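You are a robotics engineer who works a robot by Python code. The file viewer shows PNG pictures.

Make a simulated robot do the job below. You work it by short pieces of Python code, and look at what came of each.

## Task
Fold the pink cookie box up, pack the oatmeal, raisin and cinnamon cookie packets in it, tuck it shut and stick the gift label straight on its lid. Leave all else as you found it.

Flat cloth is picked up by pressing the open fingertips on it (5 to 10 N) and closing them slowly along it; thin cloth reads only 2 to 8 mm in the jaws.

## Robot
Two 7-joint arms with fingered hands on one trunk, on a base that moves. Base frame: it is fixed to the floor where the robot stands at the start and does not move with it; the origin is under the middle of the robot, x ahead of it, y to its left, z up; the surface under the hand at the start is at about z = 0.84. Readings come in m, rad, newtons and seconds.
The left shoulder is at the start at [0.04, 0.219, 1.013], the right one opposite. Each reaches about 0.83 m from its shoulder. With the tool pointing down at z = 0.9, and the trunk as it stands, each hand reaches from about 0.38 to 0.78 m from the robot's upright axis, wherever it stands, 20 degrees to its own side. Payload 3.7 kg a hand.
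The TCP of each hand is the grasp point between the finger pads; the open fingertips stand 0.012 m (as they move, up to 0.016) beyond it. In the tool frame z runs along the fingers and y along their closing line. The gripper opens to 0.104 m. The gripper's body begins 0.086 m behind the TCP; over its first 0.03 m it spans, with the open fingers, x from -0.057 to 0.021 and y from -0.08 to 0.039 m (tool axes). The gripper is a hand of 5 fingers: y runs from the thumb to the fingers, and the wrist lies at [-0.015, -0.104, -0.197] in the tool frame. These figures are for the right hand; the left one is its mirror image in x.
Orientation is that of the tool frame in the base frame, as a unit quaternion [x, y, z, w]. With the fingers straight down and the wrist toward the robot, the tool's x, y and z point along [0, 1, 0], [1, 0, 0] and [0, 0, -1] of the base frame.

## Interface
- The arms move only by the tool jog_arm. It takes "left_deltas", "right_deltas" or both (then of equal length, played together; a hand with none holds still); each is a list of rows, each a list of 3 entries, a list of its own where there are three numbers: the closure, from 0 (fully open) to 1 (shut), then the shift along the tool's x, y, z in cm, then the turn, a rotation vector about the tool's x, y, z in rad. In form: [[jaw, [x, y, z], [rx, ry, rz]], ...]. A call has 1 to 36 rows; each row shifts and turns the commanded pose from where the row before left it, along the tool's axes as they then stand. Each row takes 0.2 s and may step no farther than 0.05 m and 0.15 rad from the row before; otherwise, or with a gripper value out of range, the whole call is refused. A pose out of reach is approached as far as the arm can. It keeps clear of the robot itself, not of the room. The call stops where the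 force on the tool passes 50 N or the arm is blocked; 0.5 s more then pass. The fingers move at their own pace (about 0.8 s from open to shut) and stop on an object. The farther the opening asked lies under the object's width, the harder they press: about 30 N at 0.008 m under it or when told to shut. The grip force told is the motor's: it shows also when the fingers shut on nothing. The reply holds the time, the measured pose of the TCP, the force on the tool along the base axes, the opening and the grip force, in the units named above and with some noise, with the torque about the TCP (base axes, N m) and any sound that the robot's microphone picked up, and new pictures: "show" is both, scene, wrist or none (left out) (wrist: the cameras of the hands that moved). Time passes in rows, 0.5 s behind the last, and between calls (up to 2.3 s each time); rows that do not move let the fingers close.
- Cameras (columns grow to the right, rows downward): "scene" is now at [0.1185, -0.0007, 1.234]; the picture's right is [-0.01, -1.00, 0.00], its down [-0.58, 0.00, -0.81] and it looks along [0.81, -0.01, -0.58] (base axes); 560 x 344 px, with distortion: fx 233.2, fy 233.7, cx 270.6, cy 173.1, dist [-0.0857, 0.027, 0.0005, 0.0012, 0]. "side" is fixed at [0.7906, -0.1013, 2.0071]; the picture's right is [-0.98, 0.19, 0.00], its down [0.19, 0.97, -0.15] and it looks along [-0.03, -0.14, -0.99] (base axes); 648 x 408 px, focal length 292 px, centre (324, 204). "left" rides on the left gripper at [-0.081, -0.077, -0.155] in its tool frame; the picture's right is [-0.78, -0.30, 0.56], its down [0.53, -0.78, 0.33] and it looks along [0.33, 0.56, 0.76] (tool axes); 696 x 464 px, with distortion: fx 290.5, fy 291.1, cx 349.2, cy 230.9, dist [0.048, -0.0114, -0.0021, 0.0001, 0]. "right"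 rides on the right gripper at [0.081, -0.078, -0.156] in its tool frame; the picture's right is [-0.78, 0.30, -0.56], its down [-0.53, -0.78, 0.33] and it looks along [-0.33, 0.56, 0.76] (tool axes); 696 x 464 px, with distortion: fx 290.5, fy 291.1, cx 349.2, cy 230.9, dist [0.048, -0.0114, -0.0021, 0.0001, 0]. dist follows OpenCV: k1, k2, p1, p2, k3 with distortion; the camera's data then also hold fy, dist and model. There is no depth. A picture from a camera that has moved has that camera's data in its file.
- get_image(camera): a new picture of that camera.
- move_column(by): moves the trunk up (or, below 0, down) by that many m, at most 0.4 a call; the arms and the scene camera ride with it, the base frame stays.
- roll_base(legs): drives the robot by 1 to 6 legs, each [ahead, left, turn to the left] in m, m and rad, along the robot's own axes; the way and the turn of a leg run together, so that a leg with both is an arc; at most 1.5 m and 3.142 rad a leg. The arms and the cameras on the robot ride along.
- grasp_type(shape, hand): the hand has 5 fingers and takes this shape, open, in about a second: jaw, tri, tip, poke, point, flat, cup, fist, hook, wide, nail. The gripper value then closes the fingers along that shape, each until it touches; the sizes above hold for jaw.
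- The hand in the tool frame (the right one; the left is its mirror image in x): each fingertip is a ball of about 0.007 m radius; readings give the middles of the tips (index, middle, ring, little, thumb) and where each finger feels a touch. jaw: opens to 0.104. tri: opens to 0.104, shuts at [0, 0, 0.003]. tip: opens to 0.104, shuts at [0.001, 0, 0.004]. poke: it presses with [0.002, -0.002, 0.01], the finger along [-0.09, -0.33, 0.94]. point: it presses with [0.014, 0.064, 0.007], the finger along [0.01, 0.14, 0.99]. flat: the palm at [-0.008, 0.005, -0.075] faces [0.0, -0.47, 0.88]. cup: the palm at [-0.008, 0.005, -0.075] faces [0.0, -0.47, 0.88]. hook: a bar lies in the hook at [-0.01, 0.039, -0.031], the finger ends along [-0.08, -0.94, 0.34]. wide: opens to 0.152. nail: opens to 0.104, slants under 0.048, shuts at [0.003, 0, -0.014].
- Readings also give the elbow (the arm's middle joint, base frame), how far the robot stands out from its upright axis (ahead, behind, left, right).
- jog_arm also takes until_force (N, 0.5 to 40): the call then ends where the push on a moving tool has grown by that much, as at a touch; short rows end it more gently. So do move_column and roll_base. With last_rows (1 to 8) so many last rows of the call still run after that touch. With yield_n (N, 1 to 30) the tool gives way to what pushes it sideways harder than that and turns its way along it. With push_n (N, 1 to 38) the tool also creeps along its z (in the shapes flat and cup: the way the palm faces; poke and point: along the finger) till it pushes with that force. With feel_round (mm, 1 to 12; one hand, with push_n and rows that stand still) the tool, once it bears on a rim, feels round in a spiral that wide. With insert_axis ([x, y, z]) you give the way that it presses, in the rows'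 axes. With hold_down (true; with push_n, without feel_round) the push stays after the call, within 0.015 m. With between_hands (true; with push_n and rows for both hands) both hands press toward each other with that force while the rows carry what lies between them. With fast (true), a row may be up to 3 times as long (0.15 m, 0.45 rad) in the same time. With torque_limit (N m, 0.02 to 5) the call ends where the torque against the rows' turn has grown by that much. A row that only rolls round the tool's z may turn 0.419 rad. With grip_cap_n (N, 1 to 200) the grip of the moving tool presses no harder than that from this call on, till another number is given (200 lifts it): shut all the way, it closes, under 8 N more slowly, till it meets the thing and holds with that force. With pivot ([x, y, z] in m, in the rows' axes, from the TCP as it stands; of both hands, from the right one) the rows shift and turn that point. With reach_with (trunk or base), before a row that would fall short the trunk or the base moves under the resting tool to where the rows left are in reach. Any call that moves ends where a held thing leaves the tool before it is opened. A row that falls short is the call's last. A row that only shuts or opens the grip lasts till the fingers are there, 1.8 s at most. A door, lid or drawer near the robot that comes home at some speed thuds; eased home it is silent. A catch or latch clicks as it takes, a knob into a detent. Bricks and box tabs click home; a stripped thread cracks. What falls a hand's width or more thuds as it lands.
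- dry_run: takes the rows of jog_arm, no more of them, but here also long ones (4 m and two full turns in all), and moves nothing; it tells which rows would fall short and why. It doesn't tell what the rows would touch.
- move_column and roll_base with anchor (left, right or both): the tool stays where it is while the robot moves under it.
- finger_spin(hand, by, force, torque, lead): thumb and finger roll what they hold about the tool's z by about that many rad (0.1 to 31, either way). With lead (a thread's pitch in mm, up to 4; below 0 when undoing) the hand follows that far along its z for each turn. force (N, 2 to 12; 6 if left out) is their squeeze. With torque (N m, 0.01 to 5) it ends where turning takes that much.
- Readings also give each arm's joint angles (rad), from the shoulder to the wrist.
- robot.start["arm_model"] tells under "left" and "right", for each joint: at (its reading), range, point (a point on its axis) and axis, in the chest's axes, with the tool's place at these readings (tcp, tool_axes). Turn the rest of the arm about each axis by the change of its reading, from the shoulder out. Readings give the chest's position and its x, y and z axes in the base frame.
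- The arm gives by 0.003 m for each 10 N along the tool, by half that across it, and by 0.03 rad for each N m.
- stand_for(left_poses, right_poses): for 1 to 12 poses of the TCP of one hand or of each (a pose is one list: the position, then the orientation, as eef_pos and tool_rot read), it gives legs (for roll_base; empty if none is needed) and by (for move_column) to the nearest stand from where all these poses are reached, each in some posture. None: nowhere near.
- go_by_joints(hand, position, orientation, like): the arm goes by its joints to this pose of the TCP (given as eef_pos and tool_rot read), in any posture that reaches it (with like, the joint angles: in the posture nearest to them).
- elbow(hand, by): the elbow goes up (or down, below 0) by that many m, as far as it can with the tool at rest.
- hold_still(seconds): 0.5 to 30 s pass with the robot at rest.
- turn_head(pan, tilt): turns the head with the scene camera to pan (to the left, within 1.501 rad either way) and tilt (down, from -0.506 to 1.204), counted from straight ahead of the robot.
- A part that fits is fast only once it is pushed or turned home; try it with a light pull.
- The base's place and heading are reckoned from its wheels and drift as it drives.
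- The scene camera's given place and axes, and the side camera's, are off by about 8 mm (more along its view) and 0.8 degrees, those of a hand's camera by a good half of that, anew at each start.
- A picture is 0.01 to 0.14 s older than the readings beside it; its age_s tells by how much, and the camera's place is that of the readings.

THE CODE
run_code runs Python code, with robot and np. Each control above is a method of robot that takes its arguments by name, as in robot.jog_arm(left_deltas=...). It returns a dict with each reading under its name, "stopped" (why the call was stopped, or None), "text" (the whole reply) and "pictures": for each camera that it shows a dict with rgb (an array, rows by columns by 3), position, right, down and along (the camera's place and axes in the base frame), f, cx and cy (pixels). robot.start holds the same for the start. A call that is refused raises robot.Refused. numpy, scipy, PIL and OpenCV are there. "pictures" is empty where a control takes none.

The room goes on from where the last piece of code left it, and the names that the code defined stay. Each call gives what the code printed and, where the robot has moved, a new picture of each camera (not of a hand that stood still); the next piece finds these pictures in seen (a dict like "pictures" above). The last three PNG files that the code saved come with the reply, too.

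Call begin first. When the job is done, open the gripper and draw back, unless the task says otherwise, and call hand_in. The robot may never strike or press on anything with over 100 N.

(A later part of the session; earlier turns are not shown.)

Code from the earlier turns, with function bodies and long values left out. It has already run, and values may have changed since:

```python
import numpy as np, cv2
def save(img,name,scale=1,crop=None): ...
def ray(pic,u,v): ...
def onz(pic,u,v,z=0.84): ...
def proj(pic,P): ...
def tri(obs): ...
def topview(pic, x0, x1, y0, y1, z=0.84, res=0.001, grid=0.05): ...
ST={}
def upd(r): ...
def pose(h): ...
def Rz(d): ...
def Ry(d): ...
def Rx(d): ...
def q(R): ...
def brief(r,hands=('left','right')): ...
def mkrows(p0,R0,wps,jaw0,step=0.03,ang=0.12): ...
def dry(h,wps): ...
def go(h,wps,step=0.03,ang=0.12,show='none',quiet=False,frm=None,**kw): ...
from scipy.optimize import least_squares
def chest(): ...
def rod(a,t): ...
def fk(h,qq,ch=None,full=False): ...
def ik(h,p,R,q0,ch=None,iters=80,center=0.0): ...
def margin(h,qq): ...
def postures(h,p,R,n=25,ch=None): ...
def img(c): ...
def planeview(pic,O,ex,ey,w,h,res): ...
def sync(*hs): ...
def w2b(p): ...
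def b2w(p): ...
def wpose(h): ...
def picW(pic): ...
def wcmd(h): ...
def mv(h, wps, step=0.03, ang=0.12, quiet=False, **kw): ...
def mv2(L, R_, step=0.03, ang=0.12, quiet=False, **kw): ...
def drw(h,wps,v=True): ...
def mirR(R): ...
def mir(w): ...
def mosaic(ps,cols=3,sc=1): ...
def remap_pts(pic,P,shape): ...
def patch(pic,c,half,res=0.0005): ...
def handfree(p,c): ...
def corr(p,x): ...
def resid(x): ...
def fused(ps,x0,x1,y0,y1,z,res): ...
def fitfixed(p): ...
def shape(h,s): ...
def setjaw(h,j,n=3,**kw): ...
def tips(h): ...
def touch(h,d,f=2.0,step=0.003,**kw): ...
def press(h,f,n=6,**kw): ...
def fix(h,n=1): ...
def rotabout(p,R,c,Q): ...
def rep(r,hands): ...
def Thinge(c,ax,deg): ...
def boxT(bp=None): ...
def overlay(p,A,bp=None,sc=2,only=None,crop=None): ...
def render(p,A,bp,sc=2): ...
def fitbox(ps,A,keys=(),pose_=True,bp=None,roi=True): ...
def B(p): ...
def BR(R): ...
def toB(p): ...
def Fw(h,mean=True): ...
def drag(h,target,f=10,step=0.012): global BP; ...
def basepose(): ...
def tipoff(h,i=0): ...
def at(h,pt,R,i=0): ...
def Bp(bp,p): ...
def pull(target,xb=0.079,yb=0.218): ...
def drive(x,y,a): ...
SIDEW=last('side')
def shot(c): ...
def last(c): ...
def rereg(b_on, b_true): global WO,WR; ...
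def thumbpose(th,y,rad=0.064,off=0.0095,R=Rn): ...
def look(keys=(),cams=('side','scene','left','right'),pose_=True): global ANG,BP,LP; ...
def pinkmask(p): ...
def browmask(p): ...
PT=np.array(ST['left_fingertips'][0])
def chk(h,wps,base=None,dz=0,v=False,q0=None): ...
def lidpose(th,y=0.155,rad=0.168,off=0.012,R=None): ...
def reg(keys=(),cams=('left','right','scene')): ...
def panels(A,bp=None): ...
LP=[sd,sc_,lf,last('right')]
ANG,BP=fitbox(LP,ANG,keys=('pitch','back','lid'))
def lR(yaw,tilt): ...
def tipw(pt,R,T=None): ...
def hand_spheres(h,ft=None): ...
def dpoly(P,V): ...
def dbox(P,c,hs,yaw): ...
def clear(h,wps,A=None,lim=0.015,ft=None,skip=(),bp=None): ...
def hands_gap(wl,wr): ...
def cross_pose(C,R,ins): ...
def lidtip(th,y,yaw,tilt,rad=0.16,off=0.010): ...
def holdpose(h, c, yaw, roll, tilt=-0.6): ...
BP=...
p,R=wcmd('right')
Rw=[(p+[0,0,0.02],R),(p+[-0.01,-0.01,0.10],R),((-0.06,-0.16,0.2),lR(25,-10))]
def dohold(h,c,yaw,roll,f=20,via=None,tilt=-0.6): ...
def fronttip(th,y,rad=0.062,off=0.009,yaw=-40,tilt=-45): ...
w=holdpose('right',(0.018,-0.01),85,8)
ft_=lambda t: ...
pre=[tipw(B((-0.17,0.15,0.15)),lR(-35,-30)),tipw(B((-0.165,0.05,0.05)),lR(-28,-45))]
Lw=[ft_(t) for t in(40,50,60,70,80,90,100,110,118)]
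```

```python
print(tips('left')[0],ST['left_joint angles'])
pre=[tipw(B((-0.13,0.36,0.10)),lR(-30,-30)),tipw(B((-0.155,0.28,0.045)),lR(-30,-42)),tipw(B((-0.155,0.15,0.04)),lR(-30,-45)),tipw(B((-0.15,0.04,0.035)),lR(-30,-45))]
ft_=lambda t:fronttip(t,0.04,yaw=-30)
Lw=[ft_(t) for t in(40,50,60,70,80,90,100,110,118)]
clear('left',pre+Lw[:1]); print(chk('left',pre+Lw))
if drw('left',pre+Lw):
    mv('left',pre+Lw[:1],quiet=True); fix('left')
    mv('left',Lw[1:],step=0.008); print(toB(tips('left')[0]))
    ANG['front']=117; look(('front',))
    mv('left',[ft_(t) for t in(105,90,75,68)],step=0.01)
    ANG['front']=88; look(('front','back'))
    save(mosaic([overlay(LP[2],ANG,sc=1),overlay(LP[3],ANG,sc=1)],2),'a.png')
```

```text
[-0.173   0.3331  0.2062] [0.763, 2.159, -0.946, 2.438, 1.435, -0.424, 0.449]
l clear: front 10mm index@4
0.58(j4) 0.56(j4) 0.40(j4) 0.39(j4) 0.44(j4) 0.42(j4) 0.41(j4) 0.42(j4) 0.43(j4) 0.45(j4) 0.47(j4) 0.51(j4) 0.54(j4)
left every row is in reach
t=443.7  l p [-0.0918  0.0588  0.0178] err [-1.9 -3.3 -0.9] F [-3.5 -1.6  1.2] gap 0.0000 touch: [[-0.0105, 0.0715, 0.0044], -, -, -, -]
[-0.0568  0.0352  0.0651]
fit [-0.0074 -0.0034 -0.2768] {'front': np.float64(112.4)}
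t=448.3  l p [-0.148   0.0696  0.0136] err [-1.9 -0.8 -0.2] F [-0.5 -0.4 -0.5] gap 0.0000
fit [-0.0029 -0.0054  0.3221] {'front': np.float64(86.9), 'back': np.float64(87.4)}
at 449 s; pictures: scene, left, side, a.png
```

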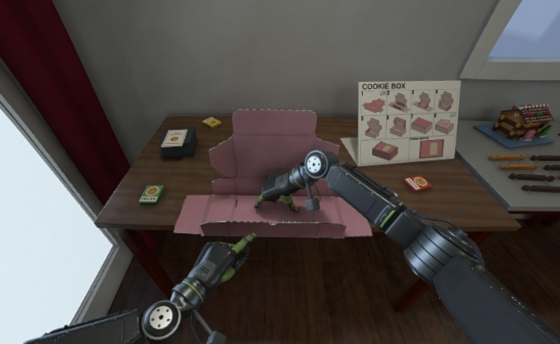

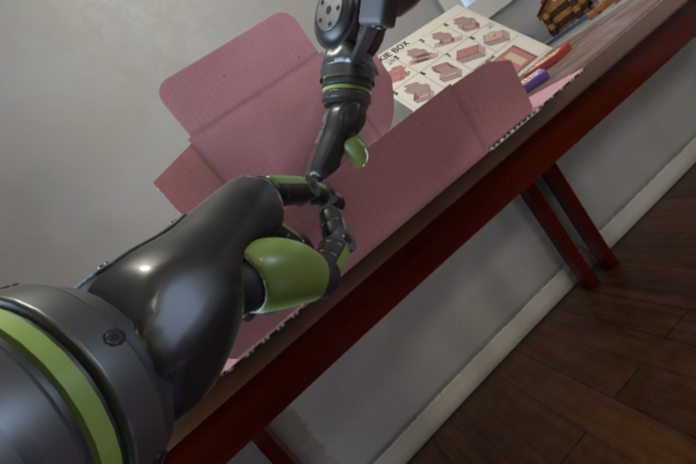

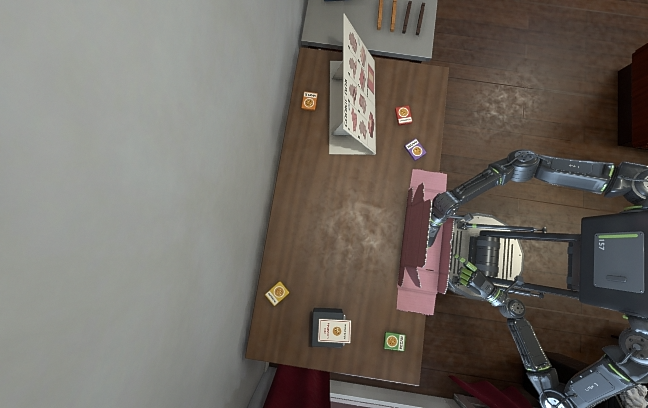

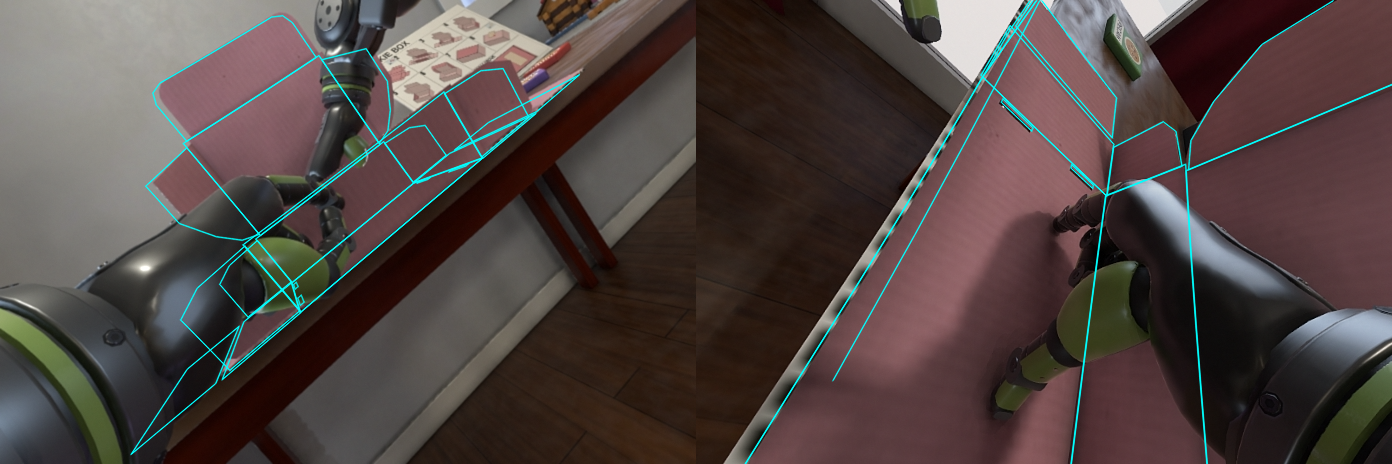

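```python
def maskimg(p):
    im=p['rgb'].copy()//2; im[pinkmask(p)]=(255,0,255); im[browmask(p)]=(0,160,0); return im
save(mosaic([maskimg(p) for p in LP],2),'a.png',0.8)
for p in LP[1:]:
    a_,b_=fitbox([p],ANG,keys=('front','back'),bp=[-0.0037,-0.0112,0])
a_,b_=fitbox([LP[0]],ANG,bp=[-0.0037,-0.0112,0])
```

```text
fit [-0.0045 -0.0111 -0.1331] {'front': np.float64(93.8), 'back': np.float64(87.2)}
fit [-0.0015 -0.0156 -0.738 ] {'front': np.float64(83.8), 'back': np.float64(118.5)}
fit [-0.0041 -0.0051  0.6274] {'front': np.float64(82.9), 'back': np.float64(86.9)}
fit [-0.0037 -0.0102 -0.4488] {}
at 449 s; pictures: a.png
```

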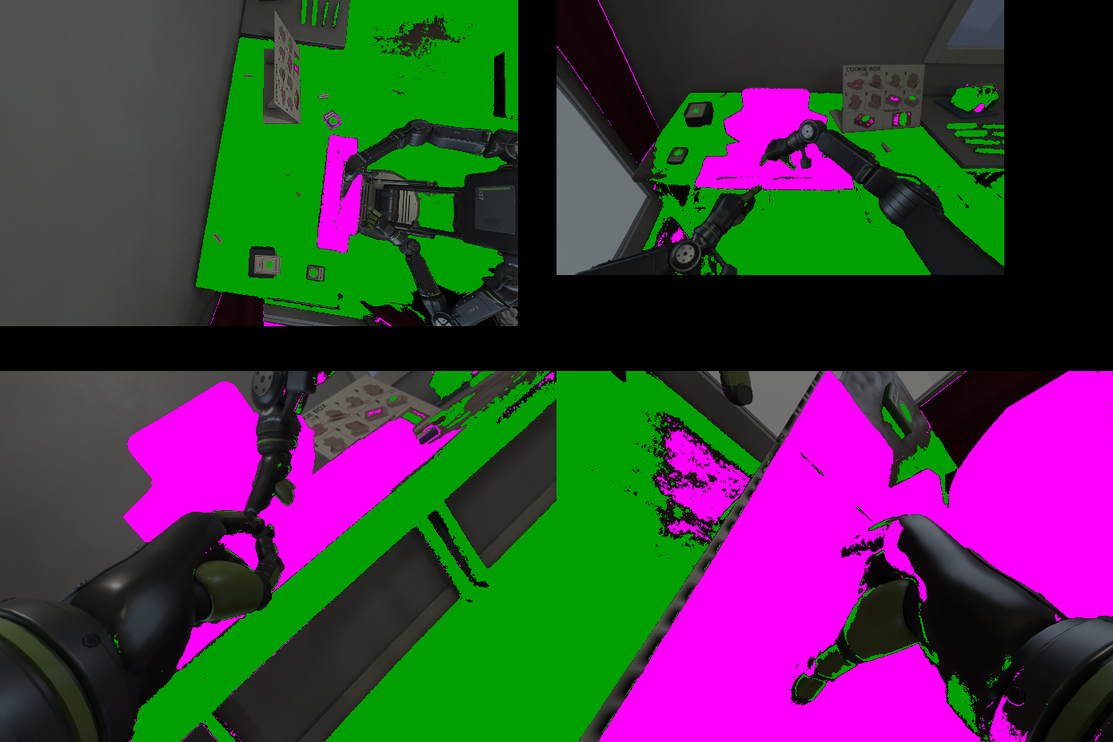

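```python
from scipy.ndimage import map_coordinates
def robot_spheres():
    Ps=[];rs=[]
    for h in('left','right'):
        P,r_,_=hand_spheres(h); p,R=wpose(h); Ps.append(p+P@R.T); rs.append(r_+0.003)
        pts=np.array([b2w(x) for x in fk(h,ST[h+'_joint angles'],full=True)[2]])
        for a,b,rr in((pts[5],pts[3],0.052),(pts[3],pts[1],0.06)):
            Ps.append(np.linspace(a,b,10)); rs.append(np.full(10,rr))
    return np.concatenate(Ps),np.concatenate(rs)
def visible(o,Q,pn,own,sph):
    d=Q-o; L=np.linalg.norm(d,axis=1); u=d/L[:,None]; ok=np.ones(len(Q),bool)
    for n,V in pn.items():
        if n.startswith('slot'): continue
        nn=np.cross(V[1]-V[0],V[2]-V[1]); nn/=np.linalg.norm(nn)
        t=((V[0]-o)@nn)/(u@nn+1e-12); X=o+u*t[:,None]; ins=(t>0)&(t<L-0.004)
        for i in range(len(V)):
            e=V[(i+1)%len(V)]-V[i]; ins&=(np.cross(e,X-V[i])@nn)>=-0.001*np.linalg.norm(e)
        ok&=~ins
    C,rr=sph; keep=np.linalg.norm(C-o,axis=1)>rr+0.03; C=C[keep]; rr=rr[keep]
    t=(C-o)@u.T; dd=np.linalg.norm(C-o,axis=1)[:,None]**2-t**2
    ok&=~((dd<rr[:,None]**2)&(t>0)&(t<L[None])).any(0)
    return ok
def efit(ps,A,keys=(),pose_=True,bp=None,wide=12,v=True):
    bp=BP.copy() if bp is None else np.array(bp,float); A=dict(A); sph=robot_spheres()
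    ims=[cv2.GaussianBlur(np.log(p['rgb'].astype(np.float32)+12),(0,0),0.7) for p in ps]
    def un(x):
        a=dict(A); b=bp.copy(); i=0
        if pose_: b=b+x[:3]*[0.001,0.001,0.3]; i=3
        for k in keys: a[k]=A.get(k,0)+x[i]; i+=1
        return a,b
    pn=panels(A,bp); idx=[]
    for n,V in pn.items():
        for i in range(len(V)):
            L=np.linalg.norm(V[(i+1)%len(V)]-V[i])
            if L<0.012: continue
            m=max(2,int(L/0.007))
            idx+=[(n,i,(j+0.5)/m) for j in range(m)]
    names=list(pn); off=np.cumsum([0]+[len(pn[n]) for n in names])
    i0=np.array([off[names.index(n)]+i for n,i,t in idx]); i1=np.array([off[names.index(n)]+(i+1)%len(pn[n]) for n,i,t in idx]); tt=np.array([t for n,i,t in idx])[:,None]
    def pts(x):
        pn=panels(*un(x)); V=np.concatenate([pn[n] for n in names]); return V[i0]*(1-tt)+V[i1]*tt,V[i1]-V[i0],pn
    x=np.zeros(3*pose_+len(keys))
    for mm in (wide,wide*0.7,wide*0.5,4,3,2.5):
        Q,E,pn=pts(x); E/=np.linalg.norm(E,axis=1)[:,None]; ob=[]
        for p,im in zip(ps,ims):
            d=Q-p['position']; L=np.linalg.norm(d,axis=1); uv=proj(p,Q); H,W=im.shape[:2]
            ok=((d@p['along'])/L>0.5)&(uv[:,0]>4)&(uv[:,0]<W-5)&(uv[:,1]>4)&(uv[:,1]<H-5)&visible(p['position'],Q,pn,None,sph)
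            if p['cam'] in('left','right'):
                uu=696-uv[:,0] if p['cam']=='left' else uv[:,0]; ok&=~((uu>420)&(uv[:,1]>170+(uu-420)*0.45))
            k=np.where(ok)[0]
            if len(k)==0: continue
            tg=proj(p,Q[k]+E[k]*0.001)-uv[k]; tg/=np.linalg.norm(tg,axis=1)[:,None]+1e-9; nr=np.c_[-tg[:,1],tg[:,0]]
            pxmm=p['f']/L[k]*0.001; sg=np.maximum(mm*pxmm,1.2); s=np.linspace(-1.5,1.5,31)[None]*sg[:,None]
            def samp(ds): 
                return sum(np.stack([map_coordinates(im[...,c],[uv[k,1,None]+(s+ds)*nr[:,1,None]+a*tg[:,1,None],uv[k,0,None]+(s+ds)*nr[:,0,None]+a*tg[:,0,None]],order=1,mode='nearest') for c in range(3)],-1) for a in(-1.5,0,1.5))/3
            g=samp(0.8)-samp(-0.8); g=np.sqrt(g.mean(-1)**2+6*((g-g.mean(-1,keepdims=True))**2).sum(-1))
            sc=np.minimum(g,0.35+0.1*g)*np.exp(-0.5*(s/sg[:,None])**2); j=sc.argmax(1); gg=g[np.arange(len(k)),j]; gd=gg>0.07
            ob.append((p,k[gd],nr[gd],(uv[k]+nr*s[np.arange(len(k)),j][:,None])[gd],np.minimum(gg[gd]/0.25,1)/np.maximum(1.2*pxmm[gd],0.6)))
        def res(x):
            Q,_,_=pts(x); return np.concatenate([((proj(p,Q[k])-t)*nr).sum(1)*w for p,k,nr,t,w in ob if len(k)]+[x*0.03])
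        s_=least_squares(res,x,loss='cauchy',f_scale=max(0.7,mm/4),max_nfev=8,diff_step=None,x_scale=1.0); x=s_.x
    a,b=un(x); J=s_.jac; sd=np.sqrt(np.diag(np.linalg.inv(J.T@J+1e-6*np.eye(len(x)))))
    if v: print('efit',b,{k:'%.1f±%.1f'%(a[k],sd[3*pose_+i]) for i,k in enumerate(keys)},'n',len(s_.fun),'med %.2f'%np.median(abs(s_.fun)))
    return a,b
import time; t0=time.time()
BP=np.array([-0.0037,-0.0112,0])
for p in LP: efit([p],ANG,keys=('front','back'))
ANG,BP=efit(LP,ANG,keys=('front','back','lid','dL','eFL','eFR','eBL')); print(time.time()-t0)
save(mosaic([overlay(LP[2],ANG,sc=1),overlay(LP[3],ANG,sc=1)],2),'a.png')
```

```text
efit [-0.0001 -0.0107 -0.38  ] {'front': '84.0±0.4', 'back': '87.3±0.1'} n 605 med 0.21
efit [-0.0052 -0.0112 -0.2183] {'front': '84.0±0.3', 'back': '87.4±0.1'} n 456 med 0.16
efit [-0.0026 -0.0132  0.2387] {'front': '82.4±1.0', 'back': '87.7±0.1'} n 221 med 0.20
efit [-0.0072 -0.0093 -0.2414] {'front': '84.9±0.1', 'back': '87.2±0.2'} n 296 med 0.24
efit [-0.0032 -0.0104 -0.0145] {'front': '82.0±0.2', 'back': '88.2±0.4', 'lid': '1.9±0.5', 'dL': '26.2±1.0', 'eFL': '-0.2±0.4', 'eFR': '-1.8±0.4', 'eBL': '2.7±0.7'} n 1496 med 0.33
6.721900463104248
at 449 s; pictures: a.png
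```

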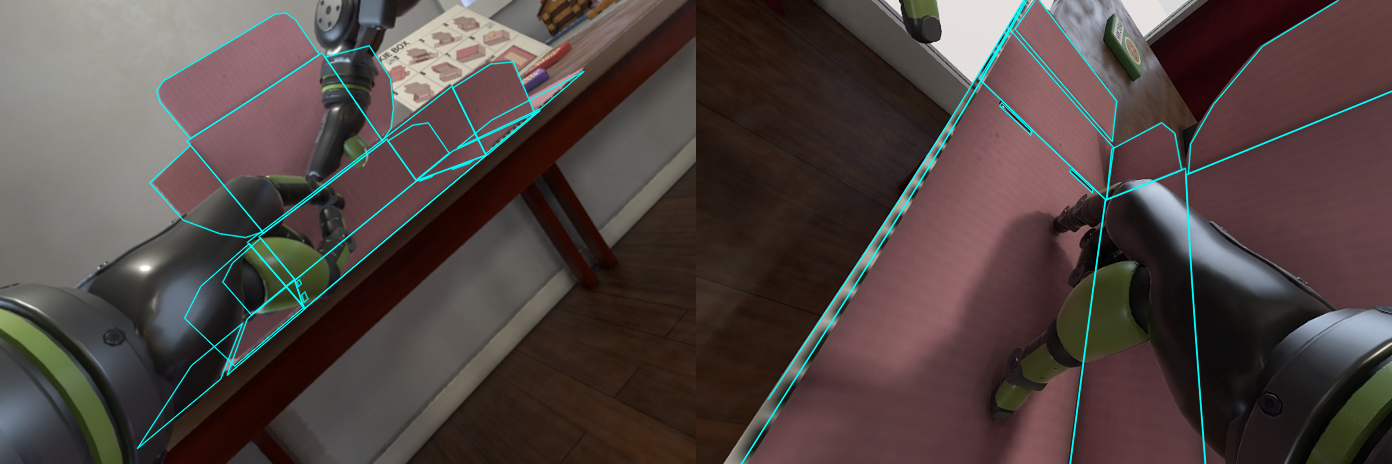

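```python
def look(keys=(),cams=('side','scene','left','right'),pose_=True,wide=12):
    global ANG,BP,LP
    LP=[shot(c) for c in cams]
    ANG,BP=efit(LP,ANG,keys=keys,pose_=pose_,wide=wide)
ANG.update(eFL=0,eFR=0,eBL=0,lid=2,back=88)
sync('left')
mv('left',[ft_(t) for t in(80,90,100,110,118,123.5)]+[ft_(123.5)+(None,3)],step=0.008); t=toB(tips('left')[0]); print(t,np.degrees(np.arctan2(t[2]-0.001,-0.0765-t[0])+np.arcsin(0.009/np.hypot(t[2],t[0]+0.0765))))
mv('left',[ft_(t) for t in(105,90,75,68)],step=0.01,quiet=True)
ANG['front']=88; look(('front','back'))
```

```text
t=454.8  l p [-0.0848  0.0606  0.0153] err [-0.8 -2.2 -1.1] F [-2.7 -0.8 -0.3] Fm [-3.3 -0.5 -0.1] gap 0.0959 touch: [[-0.0106, 0.0701, 0.0042], -, -, -, -]
[-0.0508  0.0365  0.0619] 120.5948898937578
efit [-0.0061 -0.0109 -0.3217] {'front': '89.6±0.2', 'back': '87.4±0.0'} n 1501 med 0.39
at 458 s; pictures: scene, left, side
```

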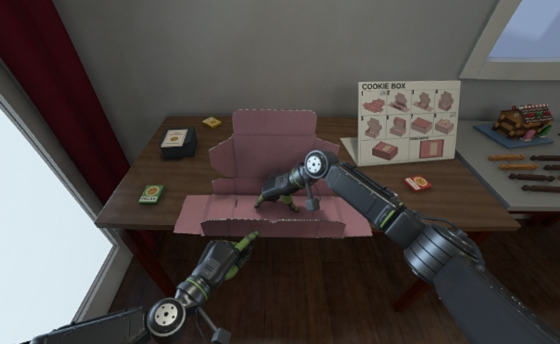

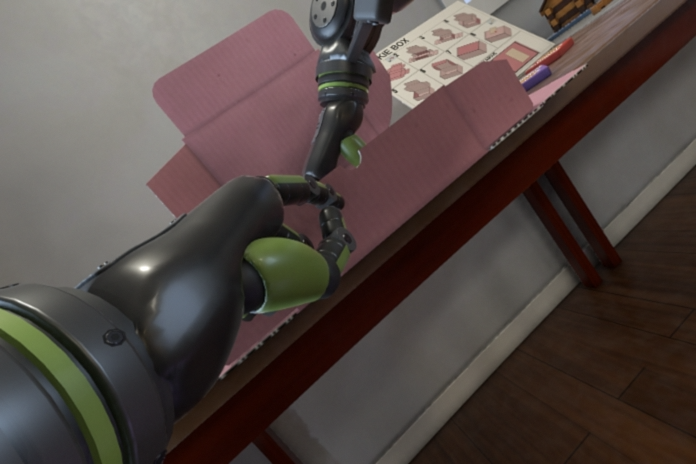

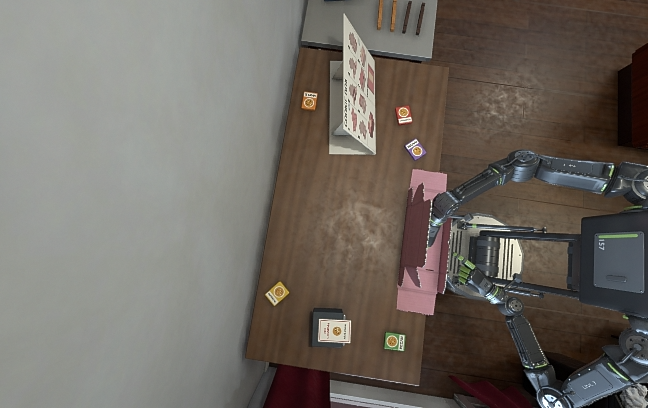

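```python
PTS={'left':PT.copy(),'right':PT*[-1,1,1]}
def hR(h,yaw,tilt):
    R=lR(yaw,tilt); return R if h=='left' else mirR(R)
def ptpose(h,c,yaw,tilt):
    # c in the box frame as for the left side; mirrored for the right hand
    c=np.array(c,float)*([1,1,1] if h=='left' else [1,-1,1]); R=BR(hR(h,yaw,tilt)); return (B(c)-R@PTS[h],R)
def eartip(h,fb,ph,rad=0.052,z=0.04,off=0.009):
    t=np.radians(ph); sx=-1 if fb=='F' else 1
    c=[sx*(0.0765-rad*np.sin(t)+off*np.cos(t)),0.117+rad*np.cos(t)+off*np.sin(t),z]
    if fb=='F': yaw,tilt=np.interp(ph,[0,120],[-40,-62]),-25
    else: yaw,tilt=np.interp(ph,[0,30,120],[-92,-85,-42]),np.interp(ph,[0,120],[-30,-25])
    return ptpose(h,c,yaw,tilt)
for fb in 'FB':
    for ph in(0,30,60,90,122):
        clear('left',[eartip('left',fb,ph)],A=dict(ANG,**{'e'+fb+'L':ph,**({'eFL':92} if fb=='B' else {})}),lim=0.012)
    print(hands_gap(eartip('left',fb,122),wpose('right')),chk('left',[eartip('left',fb,ph) for ph in(-15,30,60,90,122)]))
```

```text
l clear: eFL -1mm index@0
l clear: eFL -1mm index@0
l clear: eFL -2mm index@0
l clear: eFL -2mm index@0
l clear: eFL -1mm index@0
46mm index/index 0.44(j4) 0.65(j4) 0.79(j4) 0.90(j4) 0.95(j4)
l clear: eBL -2mm index@0
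l clear: eBL -3mm index@0
l clear: eBL -2mm index@0
l clear: eBL -2mm index@0
l clear: eFL -4mm thumb@0, eBL -1mm index@0
30mm index/index X0.093/0.36(j4) X0.037/0.36(j4) 0.70(j6) 0.95(j2) 0.85(j4)
at 458 s; pictures: none, as the robot has not moved
```

```python
def earang(h,fb):
    t=toB(tips(h)[0]); sx=-1 if fb=='F' else 1; a=0.0765-sx*t[0]; b=abs(t[1])-0.117
    return np.degrees(np.arctan2(a,b)+np.arcsin(0.009/np.hypot(a,b)))
def foldear(h,fb,ph,start=0,**k):
    key='e'+fb+h[0].upper()
    mv(h,[eartip(h,fb,a,**k) for a in np.linspace(start,ph,int((ph-start)/15)+2)]+[eartip(h,fb,ph,**k)+(None,3)],step=0.008); print('  ear pushed to %.1f'%earang(h,fb))
    mv(h,[eartip(h,fb,a,**k) for a in(ph-20,ph-40,ph-52)],step=0.012,quiet=True)
    ANG[key]=ph-30; look((key,))
sync('left')
pre=[ptpose('left',(-0.12,0.15,0.05),-35,-35),eartip('left','F',-15)]
clear('left',pre)
if drw('left',pre+[eartip('left','F',a) for a in(0,60,122)]):
    mv('left',pre,quiet=True); fix('left'); foldear('left','F',122)
    save(mosaic([overlay(LP[2],ANG,sc=1),overlay(LP[3],ANG,sc=1)],2),'a.png')
```

```text
l clear: eFL 13mm index@1
left every row is in reach
t=468.4  l p [-0.0466  0.1409  0.0176] err [ 0.4 -0.1  1.6] F [0.9 1.  0.3] Fm [ 0.4  0.9 -0.1] gap 0.0001 touch: [[-0.0188, 0.0679, 0.0047], -, -, -, -]
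  ear pushed to 123.5
efit [-0.0049 -0.0113 -0.5542] {'eFL': '83.6±0.4'} n 1563 med 0.35
at 471 s; pictures: scene, left, side, a.png
```

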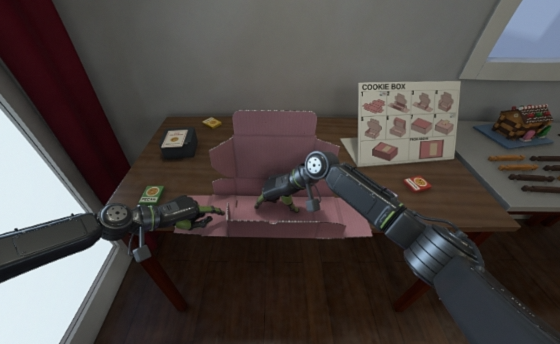

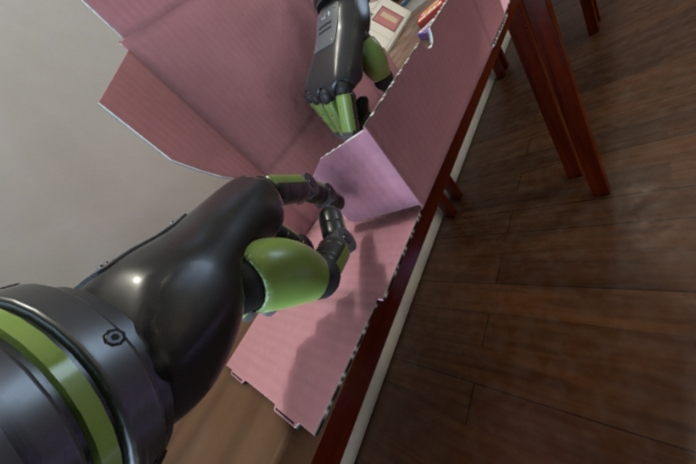

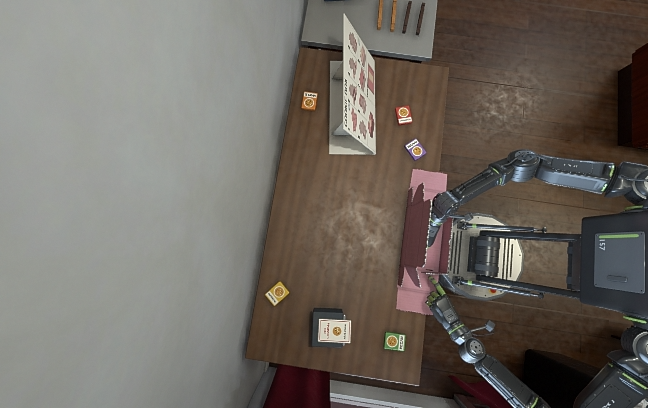

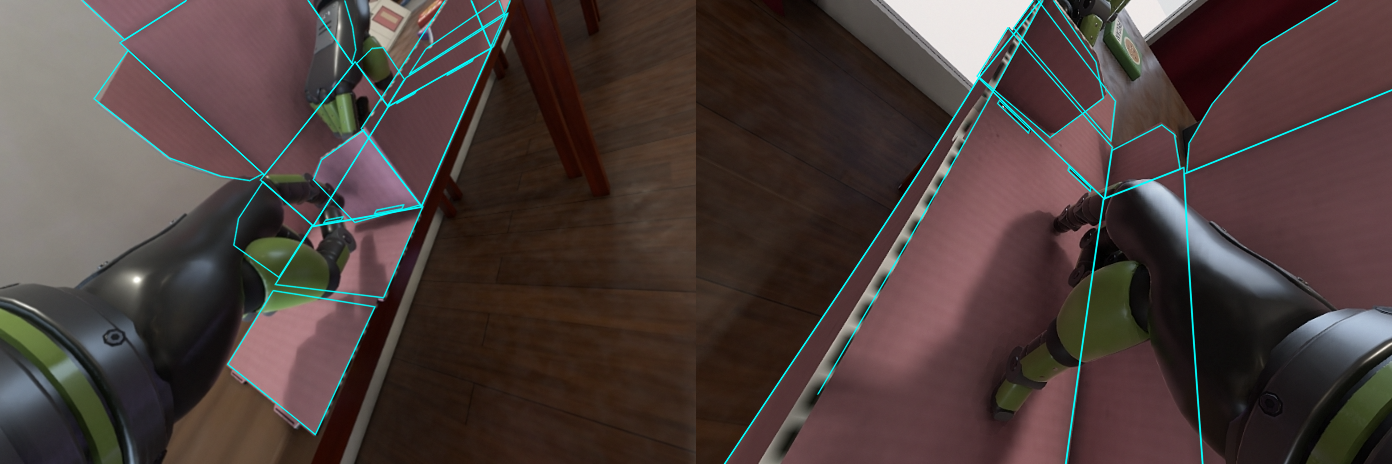

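```python
sync('left'); foldear('left','F',133,start=85)
mv('left',[ptpose('left',(0.0,0.21,0.06),-60,-25)],quiet=True)
r=upd(robot.roll_base(legs=[[0.06,0,0]],anchor='both')); sync(); rep(r,('left','right')); print(basepose())
r=press('right',20,insert_axis=[float(a) for a in wcmd('right')[1].T@[0,0,-1.]],hold_down=True)
def reg(keys=(),cams=('left','right','scene')):
    a_,b1=efit([shot(c) for c in cams],ANG,keys=keys); a_,b2=efit([shot('side')],ANG,v=False); print('side',b2)
    rereg(b1,BP); sync()
reg(('front','back'))
print(chk('left',[eartip('left','B',ph) for ph in(-15,30,60,90,132)]))
```

```text
t=476.9  l p [-0.0515  0.1316  0.0148] err [-1.5 -0.4 -1.2] F [-0.8  0.1  0.1] Fm [0.2 0.7 0.4] gap 0.0000 touch: [[-0.0189, 0.0696, 0.005], -, -, -, -]
  ear pushed to 135.8
efit [-0.005  -0.0115 -0.6513] {'eFL': '94.5±0.4'} n 1570 med 0.39
t=484.3  l p [-0.0176  0.2531  0.0339] F [ 0.1  0.3 -0.4] gap 0.0958  r p [ 0.0158 -0.0187  0.0079] F [-1.4  2.2 21.3] gap 0.0955 touch: [[0.0037, 0.0608, 0.0081], -, -, -, [0.0015, -0.0647, 0.0032]]
[-0.4962 -0.0112 -0.1006]
t=486.1  r p [ 0.0154 -0.0188  0.0079] F [-2.1  2.1 19.4] Fm [-1.9  1.4 20.1] gap 0.0954 touch: [[0.0034, 0.06, 0.008], -, -, -, [0.001, -0.0652, 0.0025]]
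efit [-0.0053 -0.0117 -0.4389] {'front': '85.6±0.2', 'back': '87.1±0.1'} n 1146 med 0.22
side [-0.0001 -0.0112 -0.4708]
X0.046/0.34(j4) 0.44(j6) 0.75(j6) 0.86(j4) 0.63(j4)
at 489 s; pictures: scene, left, side
```

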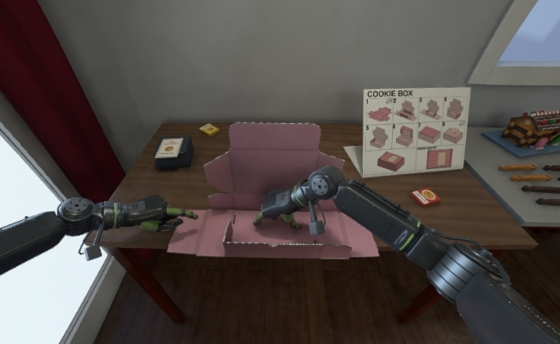

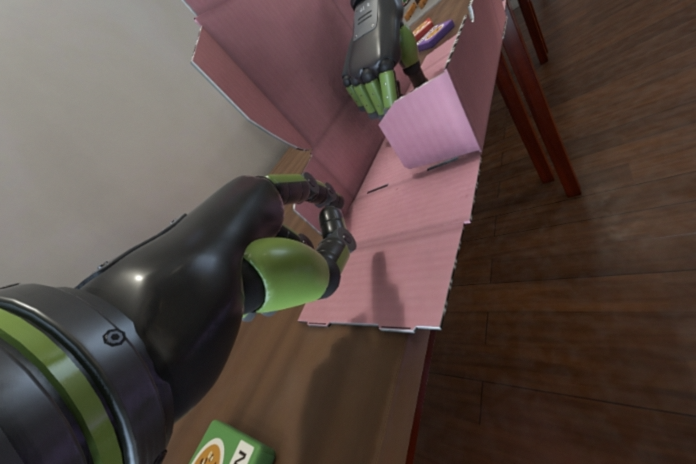

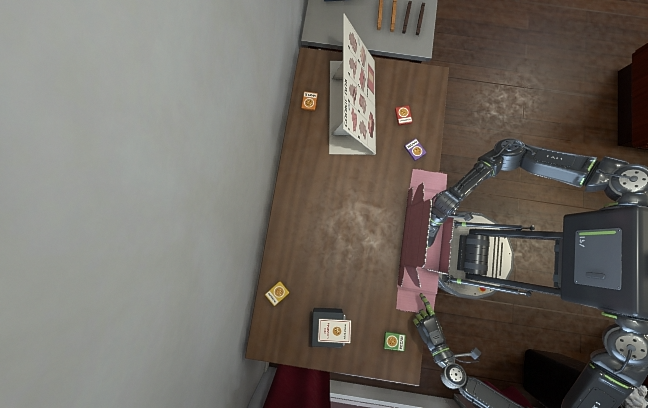

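```python
SIDEW['position']=SIDEW['position']-[0.004,0,0]
def eartip(h,fb,ph,rad=0.052,z=0.04,off=0.009):
    t=np.radians(ph); sx=-1 if fb=='F' else 1
    if fb=='B': z=np.interp(ph,[0,90,130],[0.04,0.042,0.05])
    c=[sx*(0.0765-rad*np.sin(t)+off*np.cos(t)),0.117+rad*np.cos(t)+off*np.sin(t),z]
    if fb=='F': yaw,tilt=np.interp(ph,[0,120],[-40,-62]),-25
    else: yaw,tilt=np.interp(ph,[0,30,120],[-74,-76,-52]),np.interp(ph,[0,30,120],[-22,-25,-25])
    return ptpose(h,c,yaw,tilt)
for ph in(0,30,60,90,132): clear('left',[eartip('left','B',ph)],A=dict(ANG,eBL=ph),lim=0.01)
pre=[ptpose('left',(0.05,0.225,0.05),-70,-22),ptpose('left',(0.097,0.215,0.045),-72,-22),eartip('left','B',-15)]
clear('left',pre); print(hands_gap(eartip('left','B',132),wpose('right')))
if drw('left',pre+[eartip('left','B',a) for a in(0,30,60,90,132)]):
    mv('left',pre,quiet=True,step=0.02); fix('left'); foldear('left','B',131)
    look(('front','back','eFL','eBL'),wide=6)
```

```text
l clear: eBL -4mm index@0
l clear: eBL -2mm index@0
l clear: eBL -1mm index@0
l clear: eBL -0mm index@0
l clear: eFL 2mm thumb@0, eBL 1mm index@0
l clear: eBL 3mm thumb@2
26mm index/index
left every row is in reach
t=499.8  l p [0.0061 0.13   0.0259] err [ 1.5  0.5 -0.1] F [-1.3  0.5  1.4] Fm [-0.4  1.3 -0.2] gap 0.0958 touch: [[-0.0102, 0.0684, 0.0056], -, -, -, -]
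  ear pushed to 133.7
efit [-0.0049 -0.0126 -0.7578] {'eBL': '86.3±0.5'} n 1529 med 0.38
efit [-0.0048 -0.0122 -0.7471] {'front': '86.4±0.1', 'back': '86.3±0.1', 'eFL': '95.5±0.4', 'eBL': '86.2±0.5'} n 1597 med 0.28
at 505 s; pictures: scene, left, side
```

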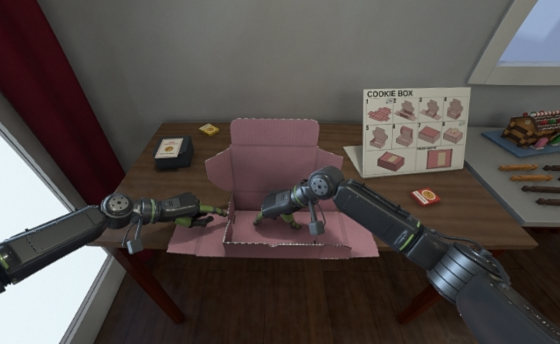

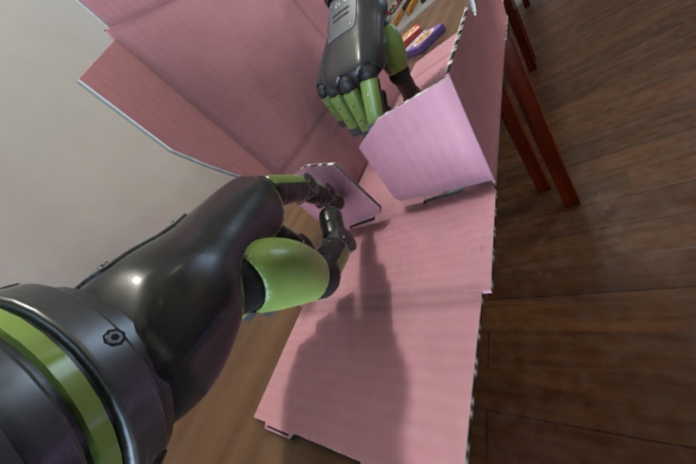

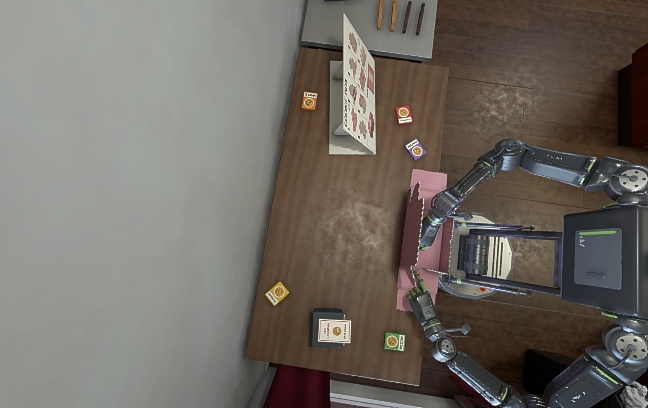

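```python
sync('left'); foldear('left','B',139,start=88)
mv('left',[ptpose('left',(0.0,0.21,0.07),-55,-25),ptpose('left',(-0.01,0.23,0.2),-55,-10)],quiet=True)
sync('right'); p,R=wcmd('right'); Rw=[(p+[0,0,0.02],R),(p+[-0.01,0,0.12],R),(B((-0.06,-0.24,0.17)),hR('right',-45,-15))]
clear('right',Rw[1:]+[((Rw[1][0]+Rw[2][0])/2,R)]); mv('right',Rw,quiet=True)
shape('left','tip'); shape('right','point'); print(ST['right_fingertips'][0],ST['left_fingertips'])
look(('front','back','eFL','eBL','lid','dL'),wide=6)
for yaw,roll,c in((85,8,(0.018,0.01)),(70,10,(0.012,0.01)),(75,15,(0.018,0.01))):
    w=holdpose('left',c,yaw,roll); clear('left',[w,(w[0]+[0,0,0.05],w[1]),(w[0]+[0,0,0.11],w[1])],skip=('table','base'),lim=0.02); print(chk('left',[w]))
```

```text
t=509.8  l p [0.008  0.1241 0.0267] err [-1.1  1.5  0.7] F [-1.5  1.   0.6] Fm [-0.4  0.8  0.3] gap 0.0001 touch: [[-0.0093, 0.0687, 0.0043], -, -, -, -]
  ear pushed to 139.0
efit [-0.0044 -0.0118 -0.7345] {'eBL': '95.5±0.5'} n 1498 med 0.26
r clear: ok
[0.0142, 0.0608, 0.002] [[0.0007, 0.0589, 0.003], [0.0081, -0.0038, -0.0472], [0.025, -0.0074, -0.056], [0.0371, -0.0079, -0.0608], [-0.0005, -0.0594, 0.0012]]
efit [-0.0039 -0.0117 -0.6924] {'front': '85.2±0.1', 'back': '78.0±0.2', 'eFL': '95.9±0.4', 'eBL': '95.8±0.4', 'lid': '7.6±0.3', 'dL': '23.1±0.5'} n 2579 med 0.24
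l clear: ok
0.84(j2)
l clear: ok
0.89(j2)
l clear: ok
0.89(j2)
at 523 s; pictures: scene, right, left, side
```

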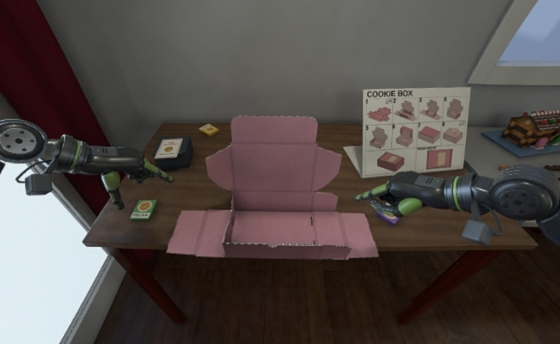

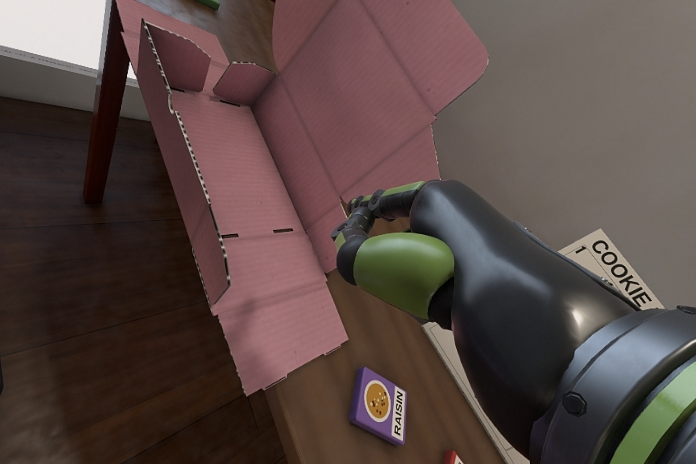

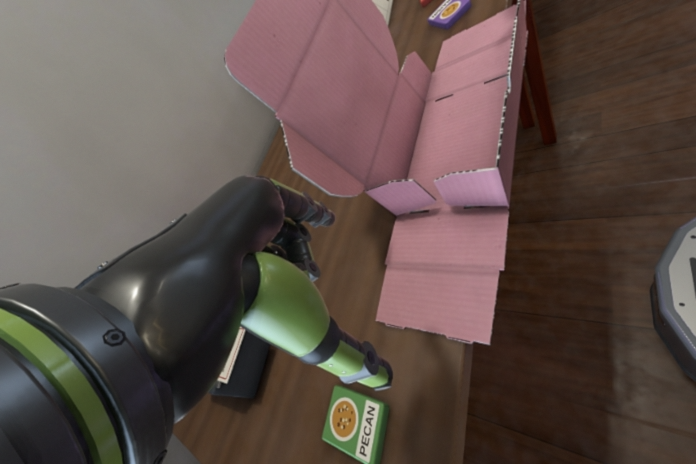

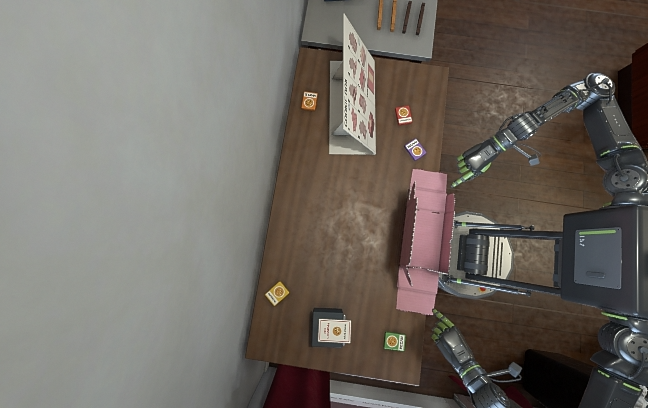

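```python
save(mosaic([overlay(LP[2],ANG,sc=3,crop=(300,20,560,260)),overlay(LP[3],ANG,sc=3,crop=(130,10,390,250))],2),'a.png')
for p in LP: efit([p],ANG,keys=('front','back','lid'),wide=6)
```

```text
efit [-0.0042 -0.0113 -0.6188] {'front': '85.9±0.4', 'back': '76.5±0.2', 'lid': '9.6±0.3'} n 813 med 0.19
efit [-0.0033 -0.0119 -0.6195] {'front': '84.9±0.3', 'back': '81.3±0.6', 'lid': '-0.7±0.9'} n 632 med 0.18
efit [-0.0042 -0.0119 -0.8741] {'front': '85.1±0.1', 'back': '79.8±0.3', 'lid': '1.6±0.5'} n 626 med 0.27
efit [-0.0036 -0.0115 -0.5679] {'front': '85.0±0.1', 'back': '81.2±0.4', 'lid': '-1.1±0.7'} n 582 med 0.34
at 523 s; pictures: a.png
```

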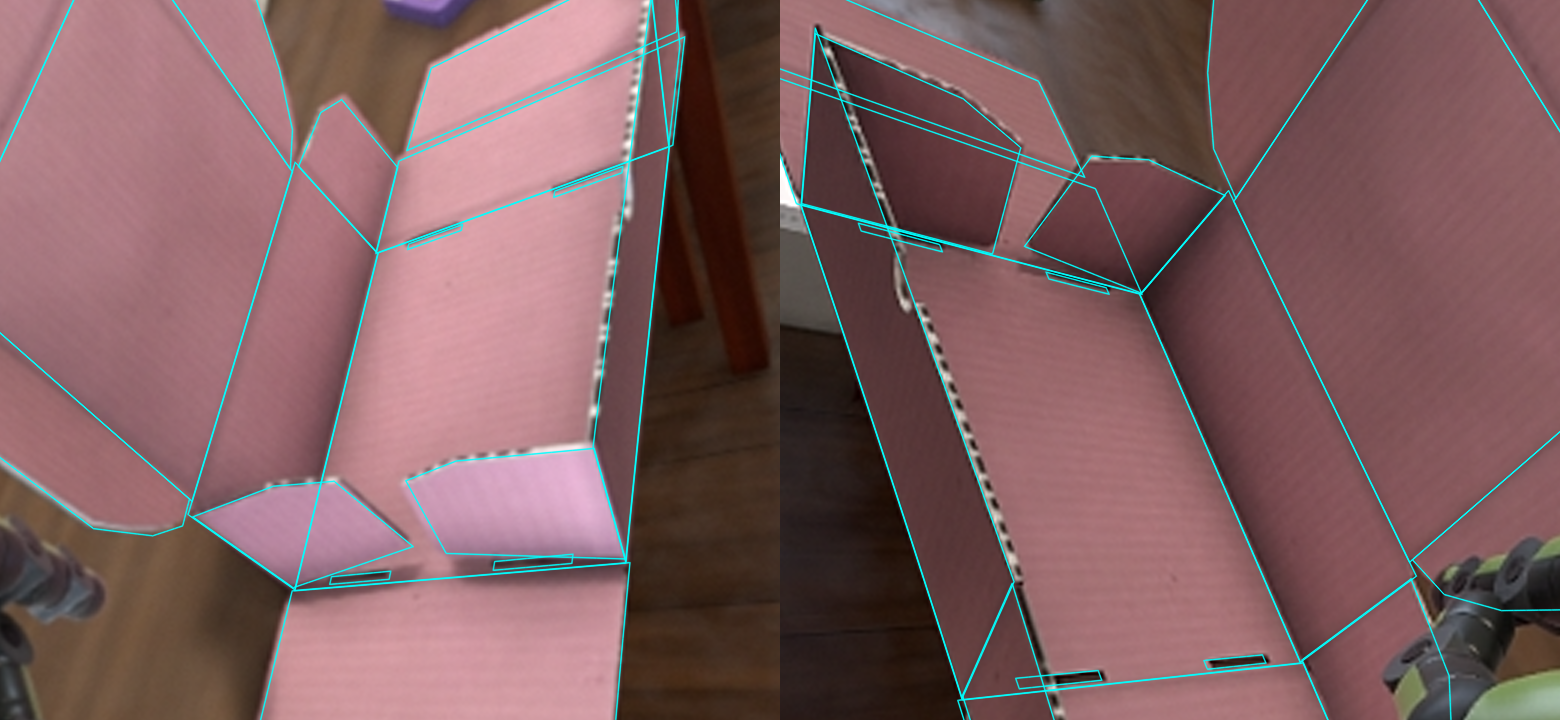

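```python
for b_,l_ in((86,2),(81,0),(78,7),(83,3)):
    a_,bb=efit(LP,dict(ANG,back=b_,lid=l_),keys=('back','lid','tuck','dR','dL'),wide=8)
save(mosaic([overlay(LP[2],a_,bb,sc=2,crop=(200,0,560,260)),overlay(LP[3],a_,bb,sc=2,crop=(130,0,500,260)),overlay(LP[1],a_,bb,sc=3,crop=(160,100,400,270)),overlay(LP[0],a_,bb,sc=3,crop=(350,160,500,320))],2),'a.png')
```

```text
efit [-0.0039 -0.0117 -0.6916] {'back': '78.0±0.2', 'lid': '7.4±0.3', 'tuck': '-10.6±0.4', 'dR': '-0.5±0.5', 'dL': '22.5±0.5'} n 2645 med 0.23
efit [-0.0039 -0.0119 -0.6836] {'back': '77.9±0.2', 'lid': '6.6±0.3', 'tuck': '-8.5±0.5', 'dR': '-0.2±0.5', 'dL': '22.8±0.4'} n 2682 med 0.23
efit [-0.0039 -0.0119 -0.6827] {'back': '77.9±0.2', 'lid': '6.7±0.3', 'tuck': '-8.1±0.5', 'dR': '-0.2±0.5', 'dL': '22.8±0.4'} n 2682 med 0.23
efit [-0.0039 -0.0117 -0.6922] {'back': '78.0±0.2', 'lid': '7.2±0.3', 'tuck': '-10.2±0.4', 'dR': '-0.7±0.5', 'dL': '22.7±0.4'} n 2651 med 0.23
at 523 s; pictures: a.png
```

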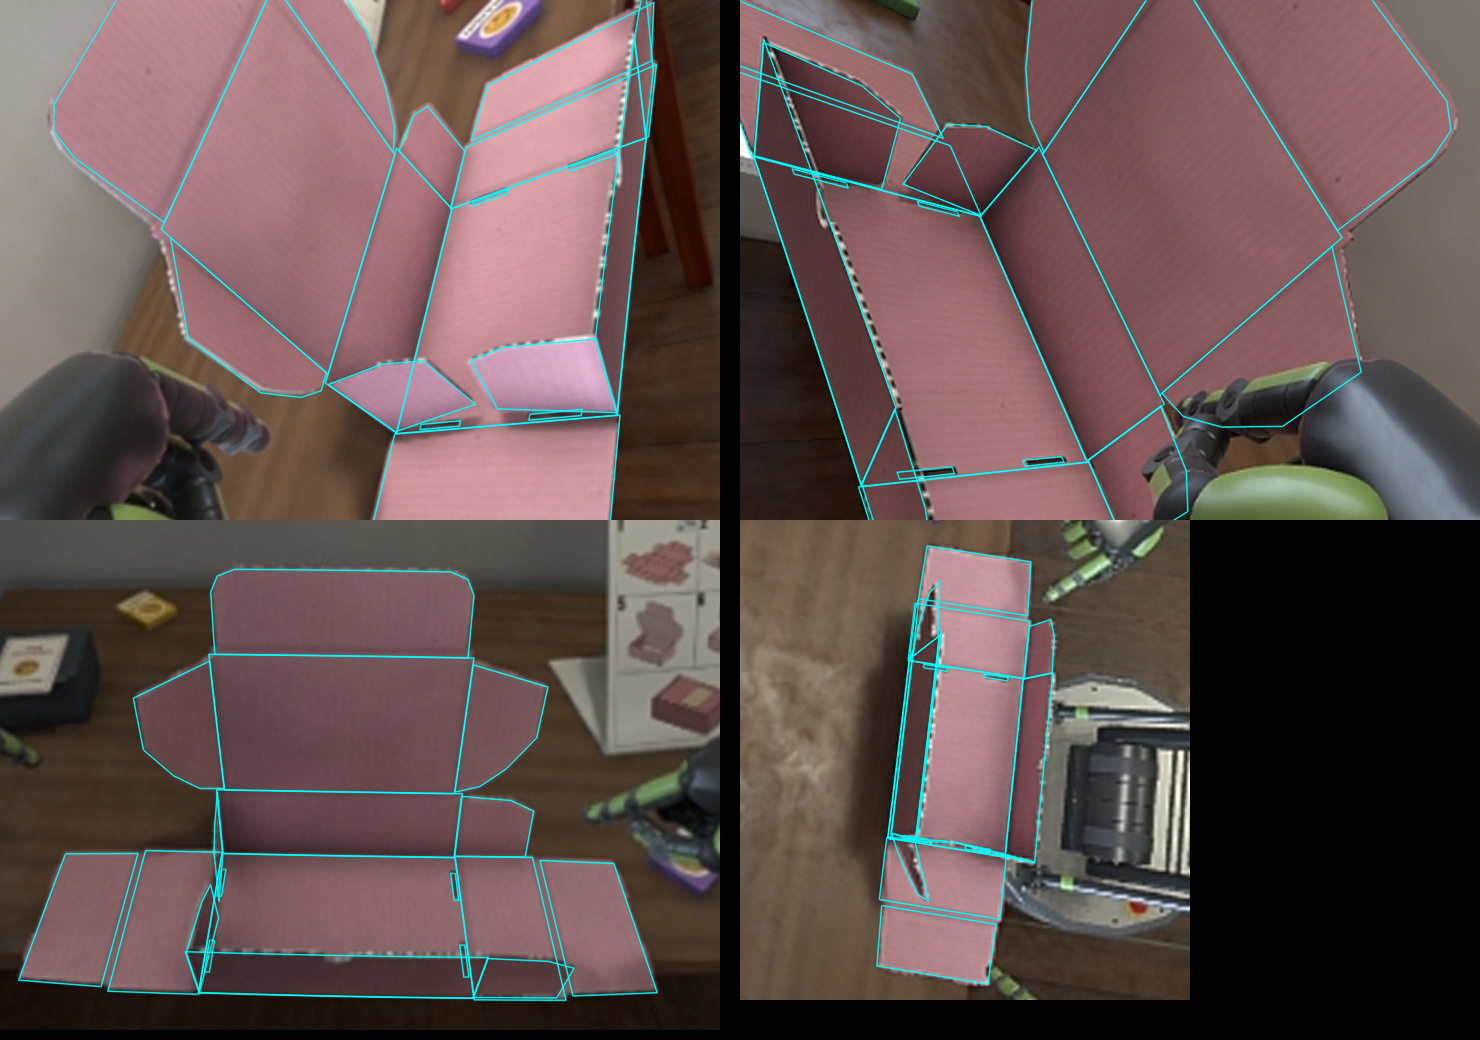

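```python
ANG.update(back=78.5,lid=5,tuck=0,dL=23); 
a1,b1=efit(LP[1:],ANG,keys=('front','back','lid','eFL','eBL'),wide=6); LP0=LP
upd(robot.hold_still(seconds=25))
LP=[shot(c) for c in('side','scene','left','right')]
a2,b2=efit(LP[1:],ANG,keys=('front','back','lid','eFL','eBL'),wide=6)
d=np.abs(LP[2]['rgb'].astype(int)-LP0[2]['rgb']).sum(2); save(np.clip(d*2,0,255).astype(np.uint8)[0:360,200:600],'a.png')
```

```text
efit [-0.0038 -0.0121 -0.7006] {'front': '85.1±0.1', 'back': '80.5±0.2', 'lid': '0.4±0.4', 'eFL': '95.1±0.4', 'eBL': '95.0±0.3'} n 1859 med 0.23
efit [-0.0038 -0.0122 -0.6932] {'front': '85.1±0.1', 'back': '80.5±0.2', 'lid': '0.5±0.4', 'eFL': '95.1±0.4', 'eBL': '94.9±0.3'} n 1862 med 0.23
at 548 s; pictures: scene, right, side, a.png
```

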